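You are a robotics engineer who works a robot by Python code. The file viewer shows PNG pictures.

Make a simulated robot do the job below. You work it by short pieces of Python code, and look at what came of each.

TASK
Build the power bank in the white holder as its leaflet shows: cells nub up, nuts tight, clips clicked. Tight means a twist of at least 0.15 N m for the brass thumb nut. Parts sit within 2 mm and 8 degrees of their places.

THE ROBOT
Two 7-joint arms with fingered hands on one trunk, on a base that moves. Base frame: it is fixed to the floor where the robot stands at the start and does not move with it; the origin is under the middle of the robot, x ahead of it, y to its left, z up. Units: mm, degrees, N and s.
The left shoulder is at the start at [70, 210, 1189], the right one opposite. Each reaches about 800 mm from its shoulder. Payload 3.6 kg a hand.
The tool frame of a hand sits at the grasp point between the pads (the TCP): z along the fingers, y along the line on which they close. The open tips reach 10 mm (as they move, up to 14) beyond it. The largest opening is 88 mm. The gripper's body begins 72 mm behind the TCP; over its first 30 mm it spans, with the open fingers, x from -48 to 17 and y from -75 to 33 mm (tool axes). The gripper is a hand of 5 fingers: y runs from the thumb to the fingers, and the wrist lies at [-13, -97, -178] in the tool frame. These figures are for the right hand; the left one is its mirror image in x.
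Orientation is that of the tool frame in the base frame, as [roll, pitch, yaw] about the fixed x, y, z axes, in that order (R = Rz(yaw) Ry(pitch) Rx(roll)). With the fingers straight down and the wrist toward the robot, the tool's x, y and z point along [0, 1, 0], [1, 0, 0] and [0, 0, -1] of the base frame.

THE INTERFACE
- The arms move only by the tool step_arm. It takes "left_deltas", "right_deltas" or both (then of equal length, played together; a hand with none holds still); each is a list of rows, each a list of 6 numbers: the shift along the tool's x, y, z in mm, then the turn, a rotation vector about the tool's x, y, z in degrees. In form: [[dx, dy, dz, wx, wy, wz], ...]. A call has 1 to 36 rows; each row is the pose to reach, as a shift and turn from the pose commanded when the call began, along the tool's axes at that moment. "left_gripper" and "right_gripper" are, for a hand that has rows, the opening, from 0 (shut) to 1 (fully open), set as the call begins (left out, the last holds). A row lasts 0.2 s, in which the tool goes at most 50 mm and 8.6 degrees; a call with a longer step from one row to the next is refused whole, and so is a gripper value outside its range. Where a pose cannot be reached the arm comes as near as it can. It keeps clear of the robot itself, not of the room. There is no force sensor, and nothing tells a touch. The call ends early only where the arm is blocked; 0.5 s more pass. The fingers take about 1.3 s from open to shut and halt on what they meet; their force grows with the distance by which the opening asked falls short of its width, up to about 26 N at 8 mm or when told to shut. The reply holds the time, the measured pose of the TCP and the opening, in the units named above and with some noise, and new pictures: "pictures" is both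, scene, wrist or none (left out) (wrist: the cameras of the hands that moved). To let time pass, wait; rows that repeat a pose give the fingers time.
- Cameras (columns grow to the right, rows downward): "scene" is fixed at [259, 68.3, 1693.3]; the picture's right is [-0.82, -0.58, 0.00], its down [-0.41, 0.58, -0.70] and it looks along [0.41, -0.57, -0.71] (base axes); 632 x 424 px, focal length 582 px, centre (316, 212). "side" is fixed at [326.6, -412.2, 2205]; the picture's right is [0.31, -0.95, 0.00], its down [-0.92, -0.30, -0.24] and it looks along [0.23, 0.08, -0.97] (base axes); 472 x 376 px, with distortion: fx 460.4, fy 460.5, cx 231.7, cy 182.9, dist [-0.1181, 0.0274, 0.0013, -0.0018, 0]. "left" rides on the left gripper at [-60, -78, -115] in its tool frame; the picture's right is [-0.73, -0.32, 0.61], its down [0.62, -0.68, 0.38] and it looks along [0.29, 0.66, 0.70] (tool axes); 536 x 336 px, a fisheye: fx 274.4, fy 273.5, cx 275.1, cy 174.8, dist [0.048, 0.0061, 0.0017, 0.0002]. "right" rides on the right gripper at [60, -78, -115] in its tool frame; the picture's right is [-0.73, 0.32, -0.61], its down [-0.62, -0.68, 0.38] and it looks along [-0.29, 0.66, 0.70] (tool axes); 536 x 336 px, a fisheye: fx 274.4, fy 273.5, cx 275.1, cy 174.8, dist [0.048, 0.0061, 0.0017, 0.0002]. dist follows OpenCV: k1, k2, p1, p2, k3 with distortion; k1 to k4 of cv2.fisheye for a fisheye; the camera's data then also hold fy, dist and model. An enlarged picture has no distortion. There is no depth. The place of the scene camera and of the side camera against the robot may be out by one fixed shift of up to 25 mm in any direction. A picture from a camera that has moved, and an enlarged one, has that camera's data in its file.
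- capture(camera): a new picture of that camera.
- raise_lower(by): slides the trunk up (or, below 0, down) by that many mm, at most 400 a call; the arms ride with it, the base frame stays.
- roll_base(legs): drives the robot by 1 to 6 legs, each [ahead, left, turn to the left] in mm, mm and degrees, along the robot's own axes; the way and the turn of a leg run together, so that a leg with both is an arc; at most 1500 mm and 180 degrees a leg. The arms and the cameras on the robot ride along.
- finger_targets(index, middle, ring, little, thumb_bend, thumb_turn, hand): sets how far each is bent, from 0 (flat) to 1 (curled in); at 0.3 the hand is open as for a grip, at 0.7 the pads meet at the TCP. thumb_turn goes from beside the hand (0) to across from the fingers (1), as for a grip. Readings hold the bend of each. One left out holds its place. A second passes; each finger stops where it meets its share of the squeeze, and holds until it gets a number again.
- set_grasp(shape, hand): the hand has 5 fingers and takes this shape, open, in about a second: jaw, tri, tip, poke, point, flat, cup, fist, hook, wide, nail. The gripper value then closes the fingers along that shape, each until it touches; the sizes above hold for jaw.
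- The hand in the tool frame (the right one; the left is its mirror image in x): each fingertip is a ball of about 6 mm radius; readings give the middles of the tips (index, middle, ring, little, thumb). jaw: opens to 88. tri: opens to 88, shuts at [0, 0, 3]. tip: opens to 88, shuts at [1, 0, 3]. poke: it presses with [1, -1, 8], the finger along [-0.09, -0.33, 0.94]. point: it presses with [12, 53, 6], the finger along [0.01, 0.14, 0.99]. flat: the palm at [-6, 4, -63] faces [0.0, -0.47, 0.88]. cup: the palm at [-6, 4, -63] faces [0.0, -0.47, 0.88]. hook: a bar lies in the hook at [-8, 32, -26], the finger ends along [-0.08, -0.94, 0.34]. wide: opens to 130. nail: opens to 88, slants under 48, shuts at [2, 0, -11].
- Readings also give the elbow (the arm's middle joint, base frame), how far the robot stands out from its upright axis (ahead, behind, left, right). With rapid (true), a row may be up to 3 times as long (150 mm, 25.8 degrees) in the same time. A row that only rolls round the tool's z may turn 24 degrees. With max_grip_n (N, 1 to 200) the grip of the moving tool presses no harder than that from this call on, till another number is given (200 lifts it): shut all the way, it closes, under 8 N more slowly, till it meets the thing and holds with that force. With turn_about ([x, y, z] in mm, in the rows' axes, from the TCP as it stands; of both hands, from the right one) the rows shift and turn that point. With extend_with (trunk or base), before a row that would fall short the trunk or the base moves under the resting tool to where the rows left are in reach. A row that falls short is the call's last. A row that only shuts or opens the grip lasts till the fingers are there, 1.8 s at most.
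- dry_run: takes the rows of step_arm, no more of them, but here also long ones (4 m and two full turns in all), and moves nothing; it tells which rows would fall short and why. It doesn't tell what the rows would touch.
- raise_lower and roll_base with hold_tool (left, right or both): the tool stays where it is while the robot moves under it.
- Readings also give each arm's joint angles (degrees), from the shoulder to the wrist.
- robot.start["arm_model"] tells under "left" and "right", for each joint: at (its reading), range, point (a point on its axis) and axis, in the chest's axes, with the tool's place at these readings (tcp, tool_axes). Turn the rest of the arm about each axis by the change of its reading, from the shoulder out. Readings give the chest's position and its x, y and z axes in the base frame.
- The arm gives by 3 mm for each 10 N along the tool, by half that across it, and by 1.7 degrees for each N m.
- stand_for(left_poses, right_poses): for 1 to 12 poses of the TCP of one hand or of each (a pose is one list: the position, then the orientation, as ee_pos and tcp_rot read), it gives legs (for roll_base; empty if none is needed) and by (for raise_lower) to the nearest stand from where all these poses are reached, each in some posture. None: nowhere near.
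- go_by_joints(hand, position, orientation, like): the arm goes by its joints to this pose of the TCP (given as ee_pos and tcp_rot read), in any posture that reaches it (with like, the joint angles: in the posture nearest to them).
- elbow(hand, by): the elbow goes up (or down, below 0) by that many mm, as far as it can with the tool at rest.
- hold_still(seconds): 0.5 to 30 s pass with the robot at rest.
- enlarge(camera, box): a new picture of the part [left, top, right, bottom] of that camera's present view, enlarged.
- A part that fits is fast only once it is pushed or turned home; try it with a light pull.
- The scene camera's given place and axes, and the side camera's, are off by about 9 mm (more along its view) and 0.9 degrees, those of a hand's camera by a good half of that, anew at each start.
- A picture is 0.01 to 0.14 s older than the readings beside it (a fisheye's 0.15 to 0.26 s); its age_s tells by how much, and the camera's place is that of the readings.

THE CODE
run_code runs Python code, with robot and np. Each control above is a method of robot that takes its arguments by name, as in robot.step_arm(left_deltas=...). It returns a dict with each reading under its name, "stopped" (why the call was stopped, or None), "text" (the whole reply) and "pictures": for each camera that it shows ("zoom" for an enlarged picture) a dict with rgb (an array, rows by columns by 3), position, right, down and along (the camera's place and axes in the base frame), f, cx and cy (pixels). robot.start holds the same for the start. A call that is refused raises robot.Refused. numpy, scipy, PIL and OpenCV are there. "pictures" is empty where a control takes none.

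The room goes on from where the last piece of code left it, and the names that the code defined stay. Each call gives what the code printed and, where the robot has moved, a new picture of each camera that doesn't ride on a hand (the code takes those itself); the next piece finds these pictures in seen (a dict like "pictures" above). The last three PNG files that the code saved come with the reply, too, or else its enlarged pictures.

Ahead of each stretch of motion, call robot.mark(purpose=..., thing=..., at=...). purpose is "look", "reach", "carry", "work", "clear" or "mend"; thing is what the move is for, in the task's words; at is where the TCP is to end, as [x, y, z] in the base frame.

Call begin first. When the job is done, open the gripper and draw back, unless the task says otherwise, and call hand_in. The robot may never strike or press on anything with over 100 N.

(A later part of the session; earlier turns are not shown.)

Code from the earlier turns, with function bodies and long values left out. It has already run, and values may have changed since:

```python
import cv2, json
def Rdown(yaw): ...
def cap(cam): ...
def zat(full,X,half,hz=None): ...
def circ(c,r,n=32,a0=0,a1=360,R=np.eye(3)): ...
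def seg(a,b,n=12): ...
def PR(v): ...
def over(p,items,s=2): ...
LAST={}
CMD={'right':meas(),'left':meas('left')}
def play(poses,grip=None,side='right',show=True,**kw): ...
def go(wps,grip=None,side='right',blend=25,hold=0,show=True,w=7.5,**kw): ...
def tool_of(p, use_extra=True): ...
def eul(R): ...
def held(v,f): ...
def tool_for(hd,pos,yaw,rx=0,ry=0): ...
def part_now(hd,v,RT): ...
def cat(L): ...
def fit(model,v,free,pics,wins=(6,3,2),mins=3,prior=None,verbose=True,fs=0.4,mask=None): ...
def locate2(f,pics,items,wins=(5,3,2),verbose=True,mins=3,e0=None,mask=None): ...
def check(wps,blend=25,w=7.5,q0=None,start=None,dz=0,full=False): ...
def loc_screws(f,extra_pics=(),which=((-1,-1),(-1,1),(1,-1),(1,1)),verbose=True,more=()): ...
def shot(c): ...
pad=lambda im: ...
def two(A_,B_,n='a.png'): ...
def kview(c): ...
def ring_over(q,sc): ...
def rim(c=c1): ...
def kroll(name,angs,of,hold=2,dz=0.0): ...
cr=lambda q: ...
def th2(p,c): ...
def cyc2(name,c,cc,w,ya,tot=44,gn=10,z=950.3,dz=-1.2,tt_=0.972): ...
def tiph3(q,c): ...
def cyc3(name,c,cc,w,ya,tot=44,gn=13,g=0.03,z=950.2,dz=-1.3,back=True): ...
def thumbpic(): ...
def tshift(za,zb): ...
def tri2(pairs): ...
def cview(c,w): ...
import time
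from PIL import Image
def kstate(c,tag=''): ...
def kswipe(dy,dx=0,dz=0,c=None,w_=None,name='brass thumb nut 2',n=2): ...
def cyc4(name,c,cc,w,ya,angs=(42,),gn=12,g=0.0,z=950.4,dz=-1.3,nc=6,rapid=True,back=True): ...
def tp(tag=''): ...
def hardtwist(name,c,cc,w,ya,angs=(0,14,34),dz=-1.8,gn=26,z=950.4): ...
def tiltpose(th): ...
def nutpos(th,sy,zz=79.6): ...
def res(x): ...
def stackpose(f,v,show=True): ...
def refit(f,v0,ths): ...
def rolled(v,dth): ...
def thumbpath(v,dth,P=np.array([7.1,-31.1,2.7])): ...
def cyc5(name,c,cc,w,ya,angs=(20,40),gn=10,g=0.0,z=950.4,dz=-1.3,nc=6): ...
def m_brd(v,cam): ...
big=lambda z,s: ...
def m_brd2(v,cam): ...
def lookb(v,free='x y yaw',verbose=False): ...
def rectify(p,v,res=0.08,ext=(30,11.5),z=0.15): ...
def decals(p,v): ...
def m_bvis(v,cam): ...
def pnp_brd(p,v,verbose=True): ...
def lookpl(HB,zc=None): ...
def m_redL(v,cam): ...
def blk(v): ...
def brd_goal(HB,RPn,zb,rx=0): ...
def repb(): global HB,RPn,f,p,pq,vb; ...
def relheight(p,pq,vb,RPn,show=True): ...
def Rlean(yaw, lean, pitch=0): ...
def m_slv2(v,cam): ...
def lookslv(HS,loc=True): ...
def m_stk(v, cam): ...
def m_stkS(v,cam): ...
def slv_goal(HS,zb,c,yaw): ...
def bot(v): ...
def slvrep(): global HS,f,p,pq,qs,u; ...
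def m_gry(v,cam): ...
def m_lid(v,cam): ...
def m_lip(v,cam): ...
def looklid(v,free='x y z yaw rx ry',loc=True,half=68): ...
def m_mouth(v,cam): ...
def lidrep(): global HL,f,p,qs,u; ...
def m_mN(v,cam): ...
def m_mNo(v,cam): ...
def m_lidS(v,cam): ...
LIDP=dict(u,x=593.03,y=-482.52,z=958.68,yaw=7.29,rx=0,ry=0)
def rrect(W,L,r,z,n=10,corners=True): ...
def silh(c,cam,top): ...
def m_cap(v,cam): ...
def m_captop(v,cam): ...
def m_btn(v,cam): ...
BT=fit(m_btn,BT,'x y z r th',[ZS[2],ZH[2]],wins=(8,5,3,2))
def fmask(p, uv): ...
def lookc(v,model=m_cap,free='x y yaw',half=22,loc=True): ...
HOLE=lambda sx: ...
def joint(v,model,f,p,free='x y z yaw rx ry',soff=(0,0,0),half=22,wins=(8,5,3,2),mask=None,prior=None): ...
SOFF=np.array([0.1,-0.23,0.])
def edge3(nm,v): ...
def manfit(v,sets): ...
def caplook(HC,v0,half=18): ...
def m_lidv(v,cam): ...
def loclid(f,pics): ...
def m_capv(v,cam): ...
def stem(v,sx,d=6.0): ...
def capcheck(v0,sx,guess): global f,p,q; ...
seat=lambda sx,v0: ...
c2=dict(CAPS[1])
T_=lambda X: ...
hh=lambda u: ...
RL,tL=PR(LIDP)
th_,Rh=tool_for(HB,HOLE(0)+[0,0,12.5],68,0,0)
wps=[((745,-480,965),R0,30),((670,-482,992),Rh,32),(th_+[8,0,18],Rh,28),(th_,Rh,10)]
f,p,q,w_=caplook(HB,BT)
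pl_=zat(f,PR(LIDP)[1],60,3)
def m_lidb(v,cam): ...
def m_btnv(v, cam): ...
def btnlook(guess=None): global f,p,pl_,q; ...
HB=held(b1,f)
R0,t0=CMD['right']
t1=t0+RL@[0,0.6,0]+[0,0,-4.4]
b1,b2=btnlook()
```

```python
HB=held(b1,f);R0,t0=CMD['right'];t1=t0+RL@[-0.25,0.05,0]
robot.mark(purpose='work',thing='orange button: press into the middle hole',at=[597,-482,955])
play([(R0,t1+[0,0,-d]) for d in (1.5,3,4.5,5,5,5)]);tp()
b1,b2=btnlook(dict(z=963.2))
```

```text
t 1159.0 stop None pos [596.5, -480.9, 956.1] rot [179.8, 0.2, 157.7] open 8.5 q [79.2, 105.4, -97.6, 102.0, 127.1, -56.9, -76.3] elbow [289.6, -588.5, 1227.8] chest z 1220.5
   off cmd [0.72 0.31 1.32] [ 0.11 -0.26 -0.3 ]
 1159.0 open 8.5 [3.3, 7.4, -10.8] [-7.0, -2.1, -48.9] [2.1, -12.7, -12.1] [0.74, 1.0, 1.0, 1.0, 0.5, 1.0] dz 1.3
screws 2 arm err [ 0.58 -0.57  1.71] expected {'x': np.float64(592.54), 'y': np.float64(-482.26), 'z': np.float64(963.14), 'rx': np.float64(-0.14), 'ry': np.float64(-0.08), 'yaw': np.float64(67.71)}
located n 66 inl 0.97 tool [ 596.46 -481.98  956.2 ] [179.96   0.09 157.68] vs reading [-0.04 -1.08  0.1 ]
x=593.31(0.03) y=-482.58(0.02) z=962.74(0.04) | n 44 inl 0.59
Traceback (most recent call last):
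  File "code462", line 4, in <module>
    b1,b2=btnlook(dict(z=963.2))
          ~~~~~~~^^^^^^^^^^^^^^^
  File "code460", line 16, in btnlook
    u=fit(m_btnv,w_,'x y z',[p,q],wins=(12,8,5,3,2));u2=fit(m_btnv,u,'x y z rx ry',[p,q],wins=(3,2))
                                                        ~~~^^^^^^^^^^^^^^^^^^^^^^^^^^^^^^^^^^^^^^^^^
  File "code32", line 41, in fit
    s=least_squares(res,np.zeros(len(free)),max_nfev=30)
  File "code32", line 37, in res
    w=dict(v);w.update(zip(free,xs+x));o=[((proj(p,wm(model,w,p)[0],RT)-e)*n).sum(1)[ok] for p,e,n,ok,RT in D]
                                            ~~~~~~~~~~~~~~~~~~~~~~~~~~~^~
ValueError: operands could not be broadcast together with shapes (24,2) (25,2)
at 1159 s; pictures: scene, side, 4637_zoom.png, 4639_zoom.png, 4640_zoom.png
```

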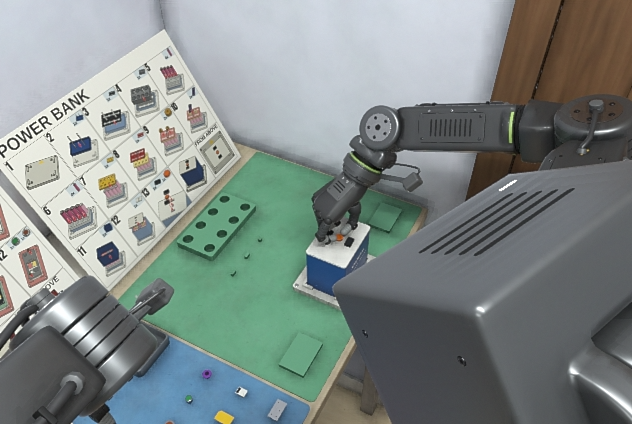

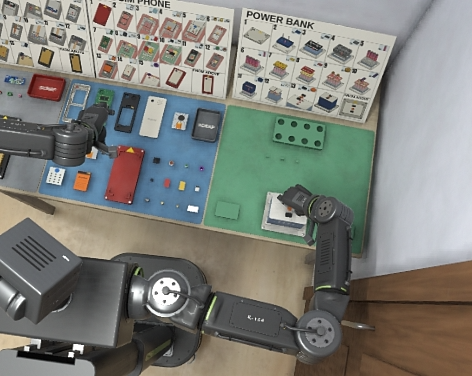

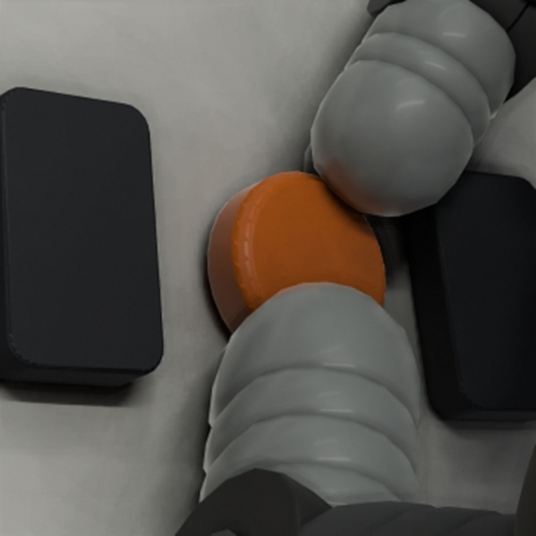

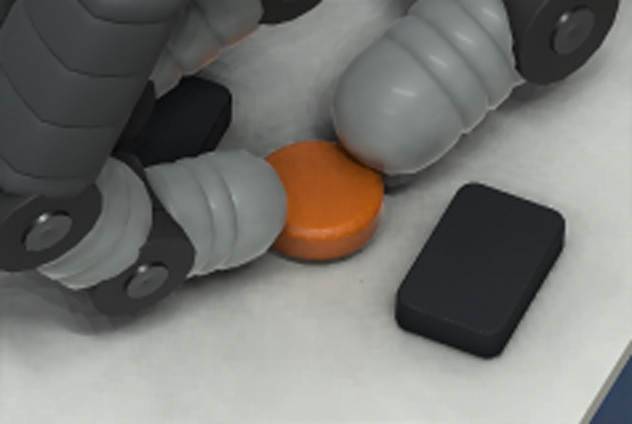

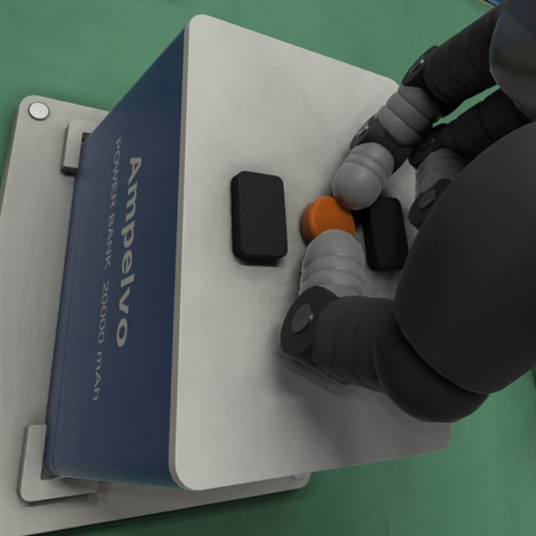

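```python
def m_btnv(v,cam):
    X,T,P_=cat([circ((0,0,0),v['r'],60)]);sc=np.linalg.norm(cam)>400
    a=np.degrees(np.arctan2(X[:,1],X[:,0]))%360
    lo=((a>45)&(a<140)) if sc else ((a>62)&(a<135))
    hi=((a>240)&(a<290)) if sc else ((a>10)&(a<40)|(a>275)&(a<310))
    X=X.copy();X[:,2]=np.where(lo,-v['th'],0);ok=lo|hi
    return (X+(PR(v)[0].T@SOFF if sc else 0))[ok],T[ok],P_[ok]
R0,t0=CMD['right'];t1=t0+RL@[-0.15,0,0]
play([(R0,t1+[0,0,-d]) for d in (2,4,4,4)],grip=0,max_grip_n=8);tp()
b1,b2=btnlook(dict(z=962.4,x=593.1,y=-482.5))
Image.fromarray(over(q,[],2)).save('b.png')
```

```text
t 1160.0 stop None pos [596.7, -481.4, 954.9] rot [179.8, 0.2, 157.7] open 9.2 q [79.1, 105.3, -97.8, 101.9, 127.3, -56.6, -76.6] elbow [289.6, -588.5, 1227.8] chest z 1221.3
   off cmd [ 1.06 -0.17  4.12] [ 0.11 -0.26 -0.3 ]
 1160.0 open 9.2 [2.7, 8.9, -11.6] [-7.0, -2.1, -48.9] [2.1, -12.7, -12.1] [0.74, 1.0, 1.0, 1.0, 0.5, 1.0] dz 4.1
screws 2 arm err [ 0.64 -0.31  4.22] expected {'x': np.float64(592.45), 'y': np.float64(-482.01), 'z': np.float64(961.64), 'rx': np.float64(-0.15), 'ry': np.float64(-0.08), 'yaw': np.float64(67.71)}
located n 65 inl 0.97 tool [ 596.38 -481.79  954.85] [179.98   0.14 157.64] vs reading [-0.32 -0.39 -0.05]
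x=592.88(0.03) y=-482.44(0.02) z=962.18(0.03) | n 47 inl 0.81
x=592.88(0.03) y=-482.46(0.02) z=962.18(0.03) rx=-0.27(0.22) ry=-1.34(0.45) | n 47 inl 0.83
rel hole top [-0.14  0.1   3.5 ] stem [-0.12  0.09 -2.  ] in tool [ 2.97 -1.94 -7.34]
rel hole top [-0.15  0.08  3.5 ] stem [-0.06  0.18 -1.99] in tool [ 2.97 -1.96 -7.34]
arm err [ 0.75 -0.55  4.07]
at 1160 s; pictures: scene, side, a.png, b.png
```

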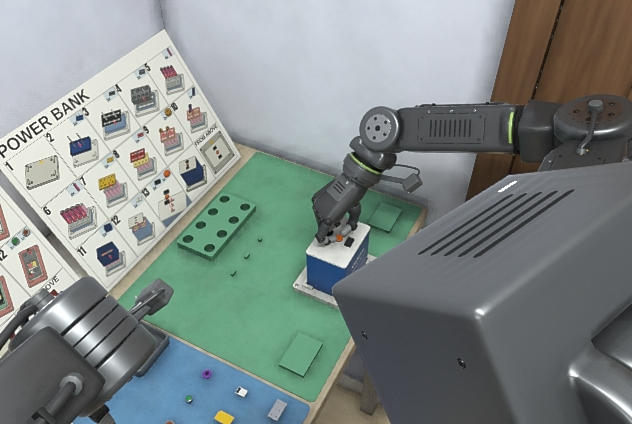

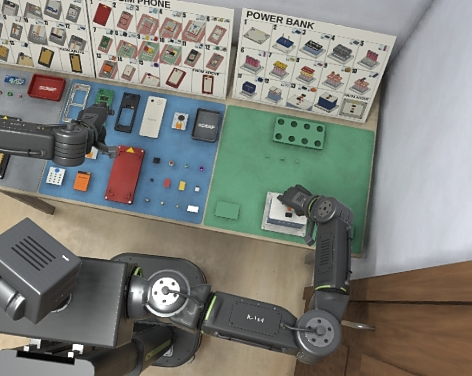

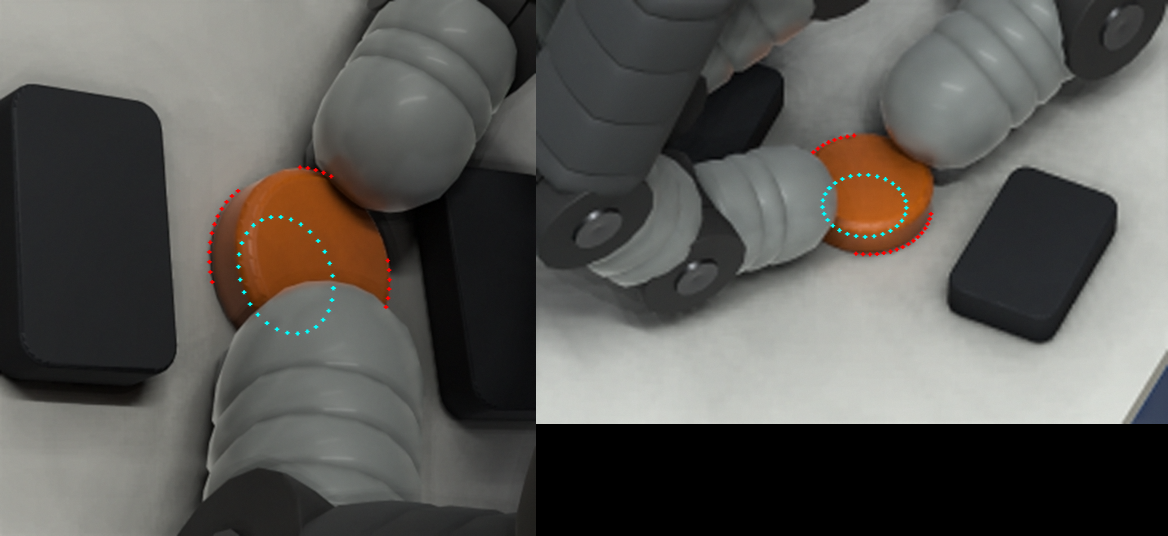

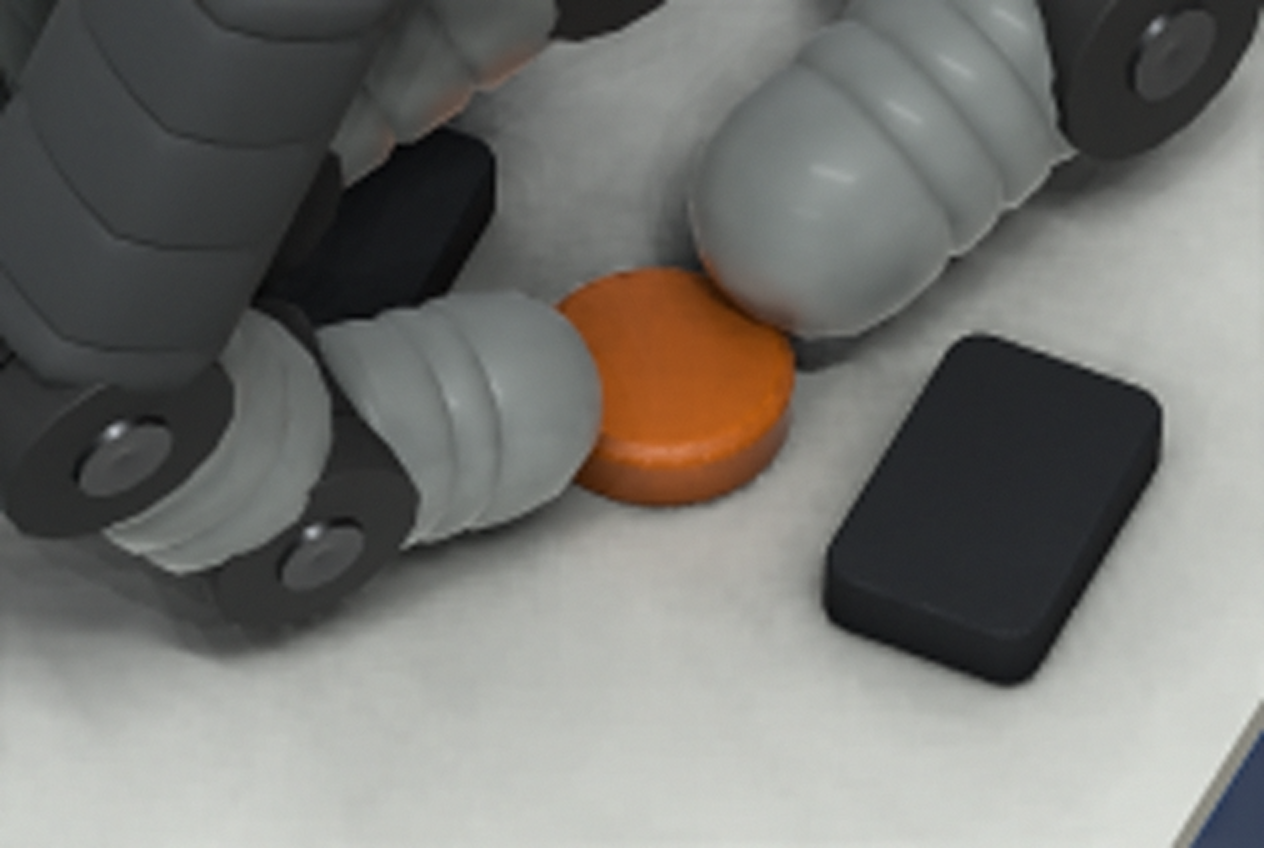

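```python
R0,t0=CMD['right']
robot.mark(purpose='work',thing='orange button: light pull',at=[596,-481,961])
play([(R0,t0+[0,0,d]) for d in (3,5,7,9,11,11,11)]);tp()
time.sleep(0.3);f=cap('right');loc_screws(f,verbose=False);c=np.array([593,-482.5,960]);p=zat(f,c,18,7);p['extra']=f['extra'];q=zat(cap('scene'),c,20,7)
two(over(p,[(m_btnv,b1)],1),over(q,[(m_btnv,b1)],1));Image.fromarray(over(q,[],2)).save('b.png')
```

```text
t 1162.0 stop None pos [595.9, -480.8, 962.0] rot [179.8, 0.1, 157.7] open 0.0 q [79.2, 105.9, -96.6, 102.6, 126.8, -57.7, -75.4] elbow [291.4, -589.9, 1224.8] chest z 1220.3
   off cmd [0.26 0.43 0.22] [ 0.15 -0.17 -0.3 ]
 1162.0 open 0.0 [2.5, 3.4, -9.2] [-8.0, -2.6, -39.5] [1.7, -6.7, -11.2] [0.76, 0.93, 0.95, 0.96, 0.55, 1.0] dz 0.2
at 1162 s; pictures: scene, side, a.png, b.png
```

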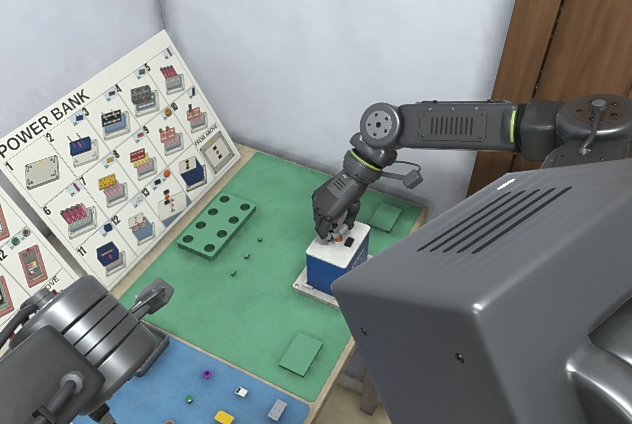

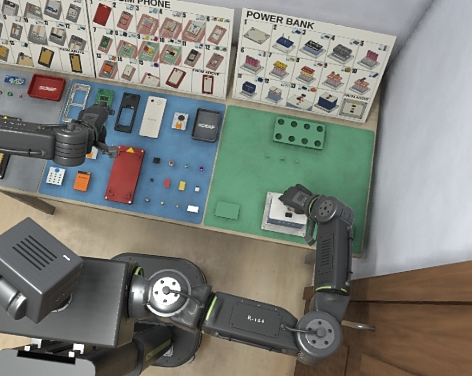

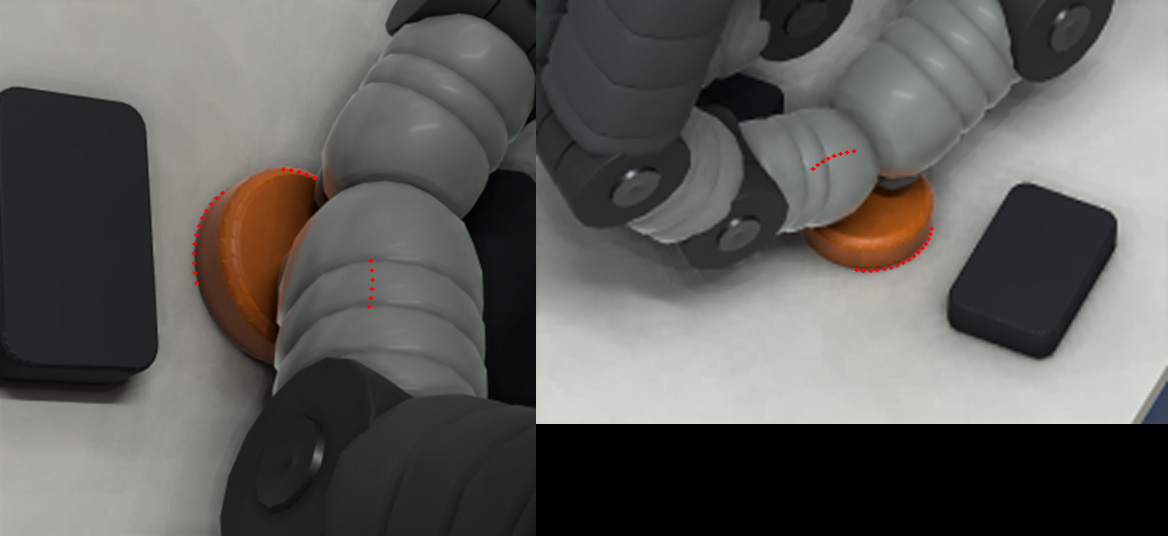

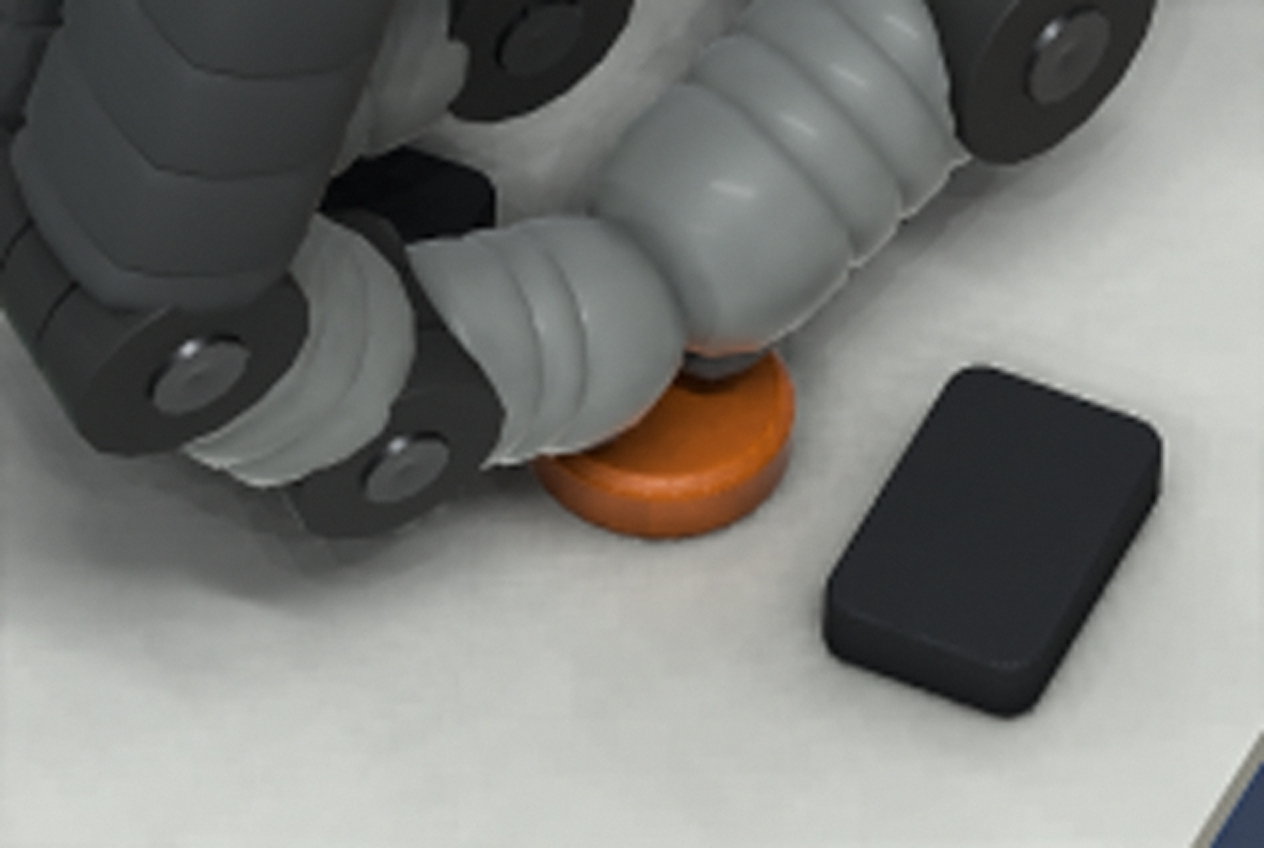

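```python
R0,t0=CMD['right']
wps=[(t0+[0,0,40],R0,20),((600,-420,1060),Rdown(45),35),((600,-340,1090),Rdown(25),35)]
Q=check(wps,full=True)
print(LAST['left_ee_pos'],LAST['left_opening'])
```

```text
rows 9 min|q6| 53 max step 20 margin 5 err 0.0 end q [ 76. 104. -66. 139.  84. -60.  26.] elbow [ 300. -587. 1244.]
[ 80. 106. -95. 102. 127. -59. -75.] [ 596. -481.  971.]
[ 80. 107. -92. 103. 126. -62. -72.] [ 596. -481.  991.]
[ 81. 108. -89. 107. 124. -62. -65.] [ 596. -472. 1010.]
[ 80. 110. -86. 113. 120. -58. -52.] [ 598. -453. 1029.]
[ 79. 111. -81. 119. 114. -56. -38.] [ 599. -434. 1047.]
[ 78. 111. -77. 125. 107. -54. -22.] [ 600. -411. 1062.]
[ 76. 110. -73. 131.  98. -53.  -3.] [ 600. -383. 1074.]
[ 76. 107. -68. 136.  88. -57.  17.] [ 600. -354. 1085.]
[ 76. 104. -66. 139.  84. -60.  26.] [ 600. -340. 1090.]
[596.9, -4.5, 1163.7] 87.6
at 1162 s; pictures: none, as the robot has not moved
```

```python
R0,t0=CMD['right']
wps=[(t0+[0,0,42],R0,22),((620,-430,1055),Rdown(48),35),((650,-360,1075),Rdown(30),35)]
Q=check(wps)
robot.mark(purpose='clear',thing='finished power bank',at=[650,-360,1075])
go(wps,grip=1,hold=1,max_grip_n=200);tp()
s=cap('scene');q=zat(s,np.array([593,-482,915]),85,55);sd=cap('side');q2=zat(sd,np.array([593,-482,930]),85,40)
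Image.fromarray(over(q,[],2)).save('a.png');Image.fromarray(over(q2,[],2)).save('b.png')
r=robot.enlarge(camera='scene',box=[0,20,260,290]);Image.fromarray(cv2.resize(r['pictures']['zoom']['rgb'],None,fx=2.5,fy=2.5,interpolation=cv2.INTER_CUBIC)).save('c.png')
```

```text
rows 8 min|q6| 54 max step 19 margin 18 err 0.0 end q [ 77.  98. -72. 126.  88. -57.  12.] elbow [ 331. -584. 1233.]
t 1164.2 stop None pos [651.1, -362.9, 1074.1] rot [179.7, 0.3, 119.9] open 86.4 q [77.4, 98.8, -71.8, 126.2, 87.4, -56.8, 11.9] elbow [326.8, -581.9, 1235.4] chest z 1219.8
   off cmd [ 1.1 -2.9 -0.9] [-0.11 -0.41 -0.1 ]
 1164.2 open 86.4 [0.0, 48.9, 1.6] [-8.0, -2.6, -39.8] [-0.1, -49.4, 1.6] [0.31, 0.93, 0.95, 0.96, 0.33, 0.97] dz -0.9
at 1164 s; pictures: scene, side, a.png, b.png, c.png
```

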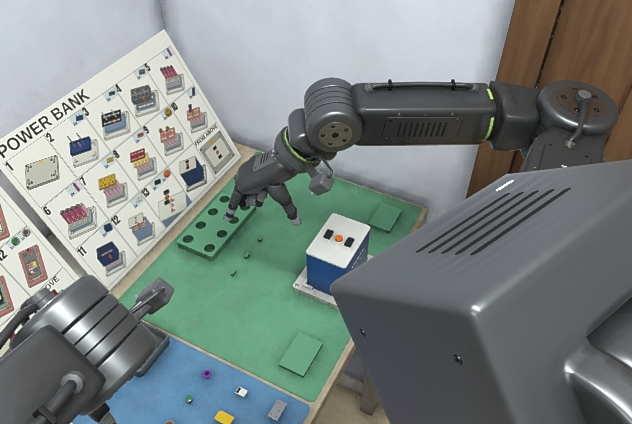

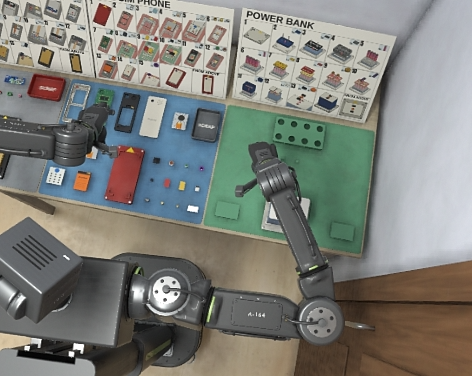

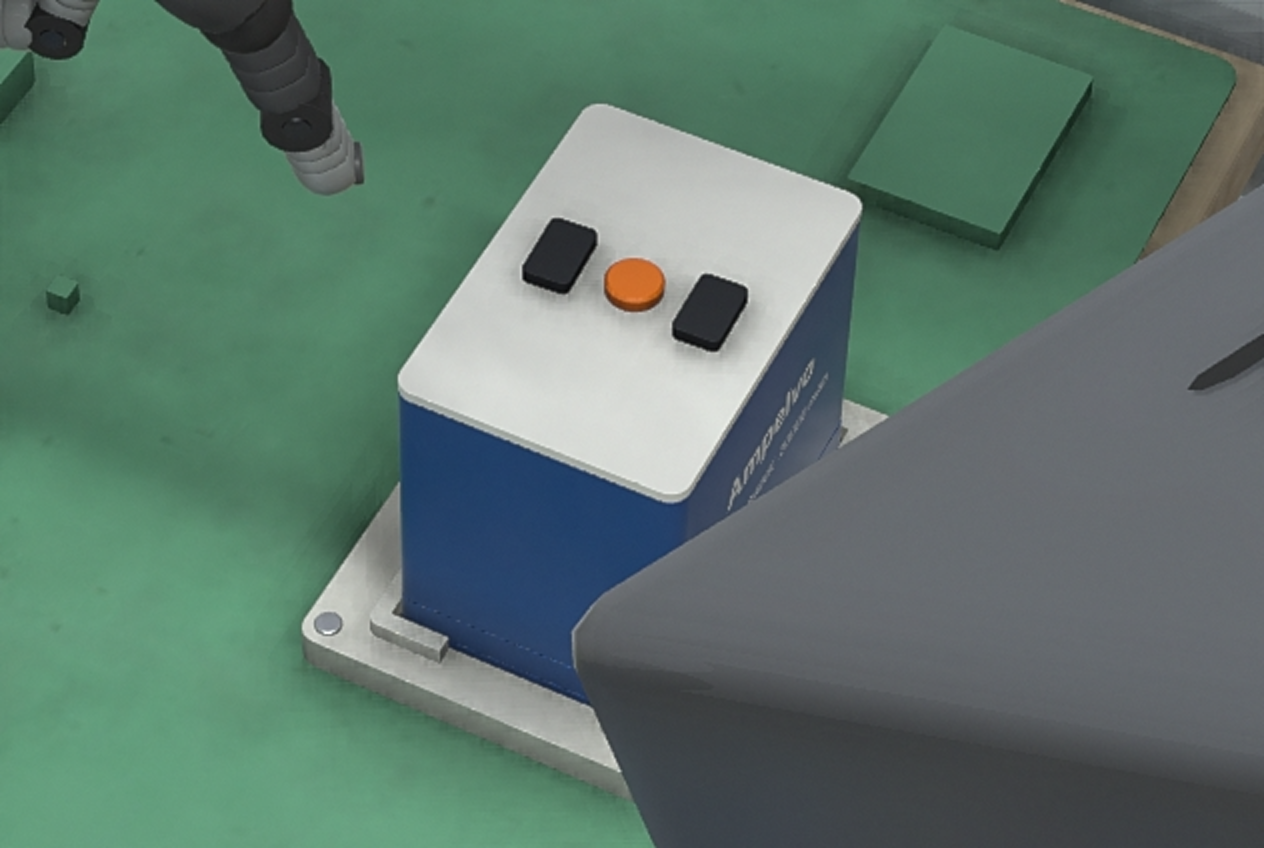

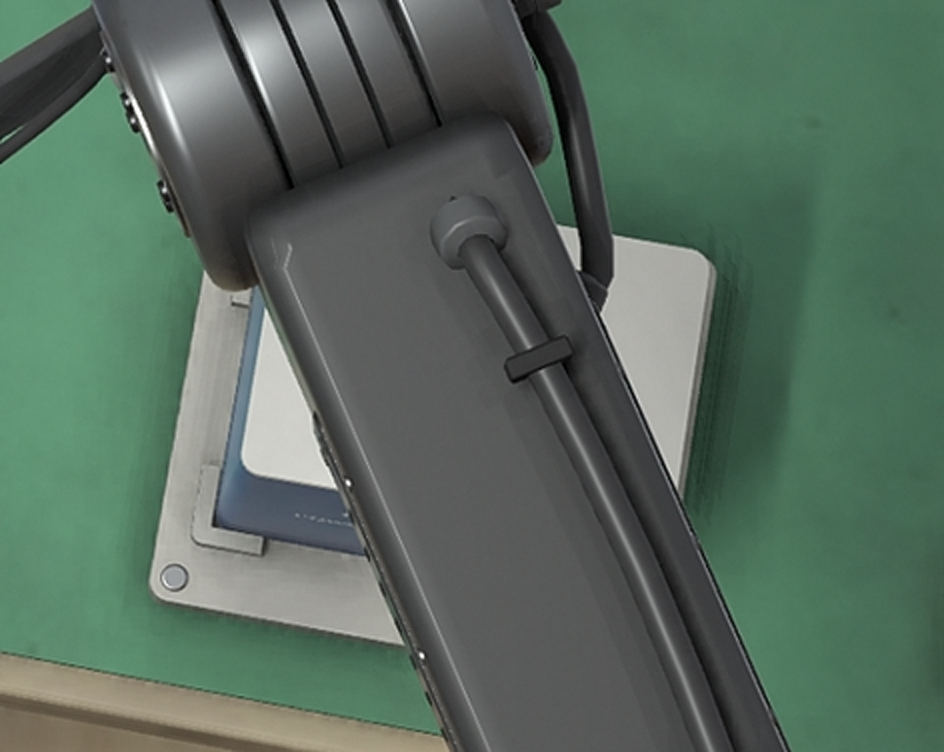

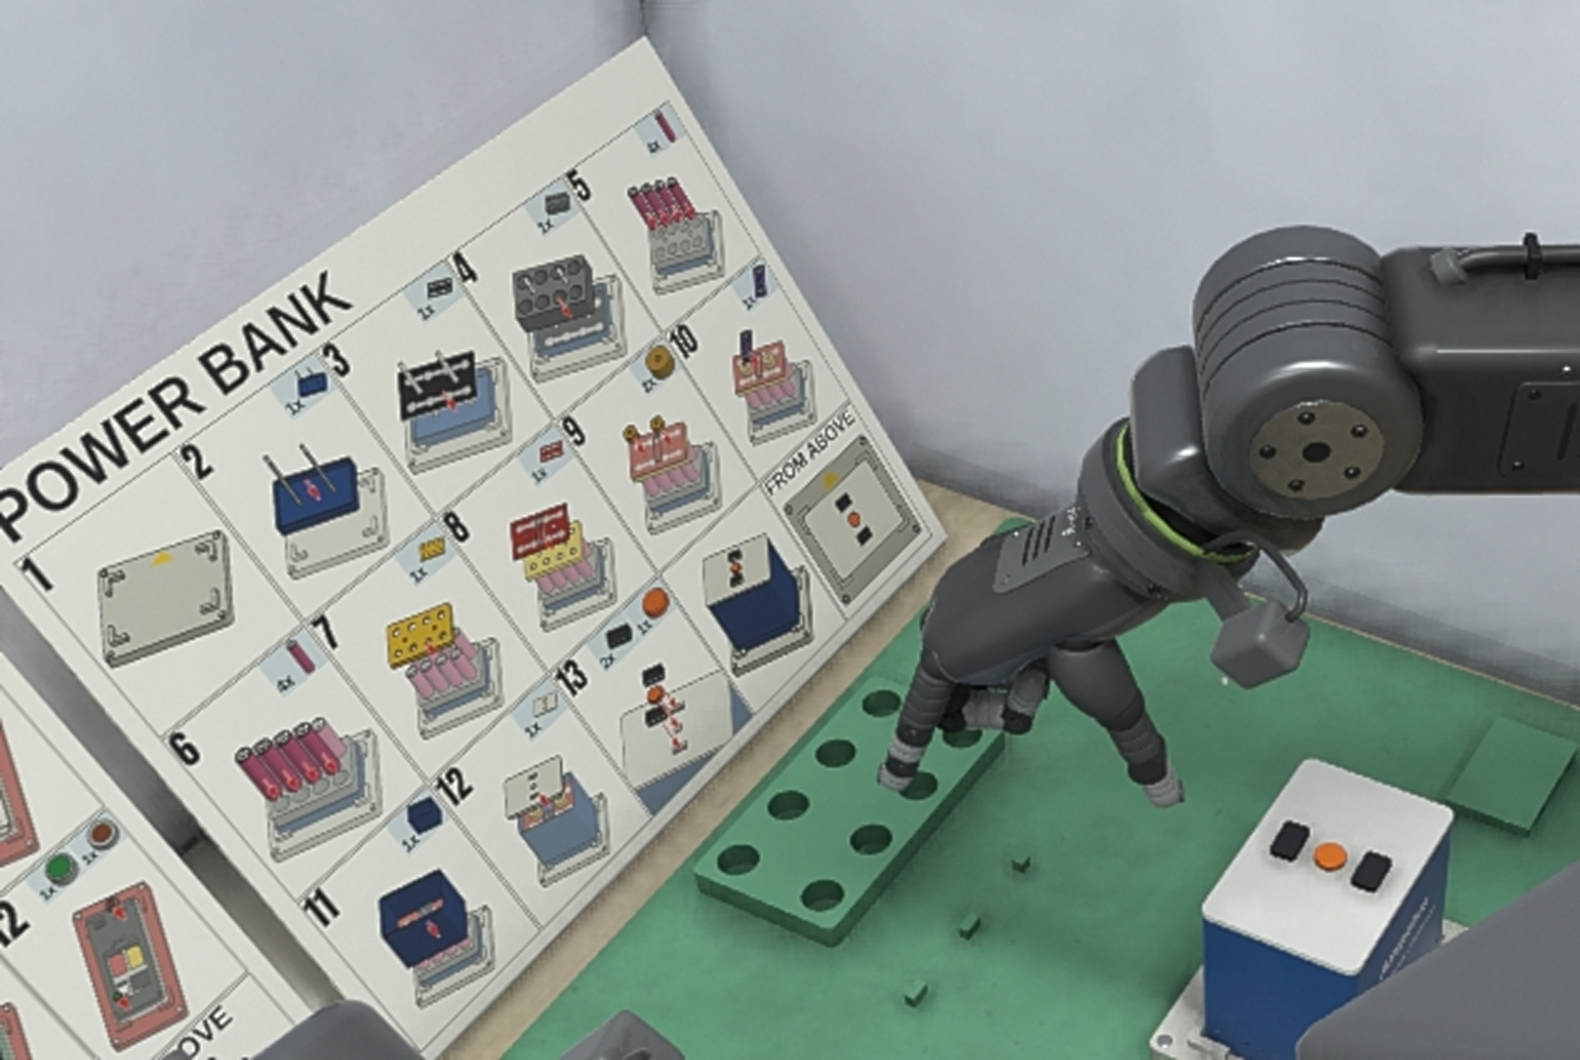

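```python
s=cap('scene');q=zat(s,PR(LIDP)[1],36,6);ql=zat(s,PR(LIDP)[1],66,4)
a=fit(m_lidb,LIDP,'x y yaw',[ql],wins=(4,2));print('lid',round(a['x']-LIDP['x']-SOFF[0],2),round(a['y']-LIDP['y']-SOFF[1],2),round(a['yaw'],2))
it=[]
for sx in (1,-1):
    u=fit(m_cap,dict(seat(sx,c2),z=962.7),'x y yaw',[q],wins=(6,4,2));it.append((m_cap,u));print('cap',sx,(stem(u,sx,0)-RL.T@SOFF).round(2),'yaw off %.1f'%(u['yaw']-LIDP['yaw']))
u=fit(m_btn,dict(BT,x=593,y=-482.5,z=962.2),'x y',[q],wins=(6,4,2));it.append((m_btn,u));print('button',(stem(u,0,0)-RL.T@SOFF).round(2))
Image.fromarray(over(q,it,2)).save('a.png')
```

```text
x=593.01(0.02) y=-482.81(0.03) yaw=7.31(0.04) | n 70 inl 1.00
lid -0.12 -0.07 7.31
x=612.01(0.02) y=-480.37(0.02) yaw=10.22(0.18) | n 52 inl 1.00
cap 1 [ 0.03 -0.05  4.02] yaw off 2.9
x=574.22(0.02) y=-485.19(0.02) yaw=8.71(0.18) | n 52 inl 1.00
cap -1 [-0.08 -0.03  4.02] yaw off 1.4
x=593.07(0.02) y=-482.72(0.02) | n 40 inl 1.00
button [-0.06  0.02  3.52]
at 1164 s; pictures: a.png
```

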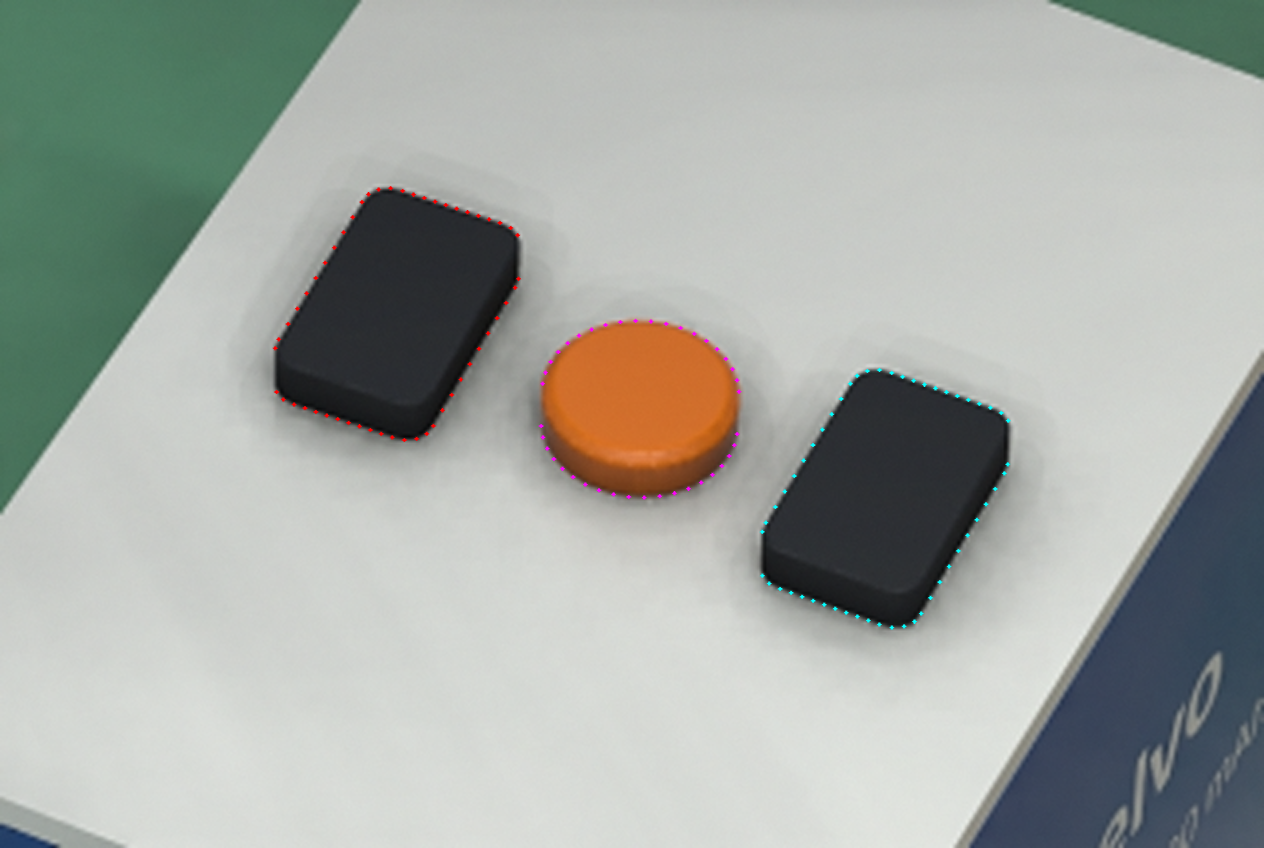

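Request:
hand_in()

```text
Handed in.
```

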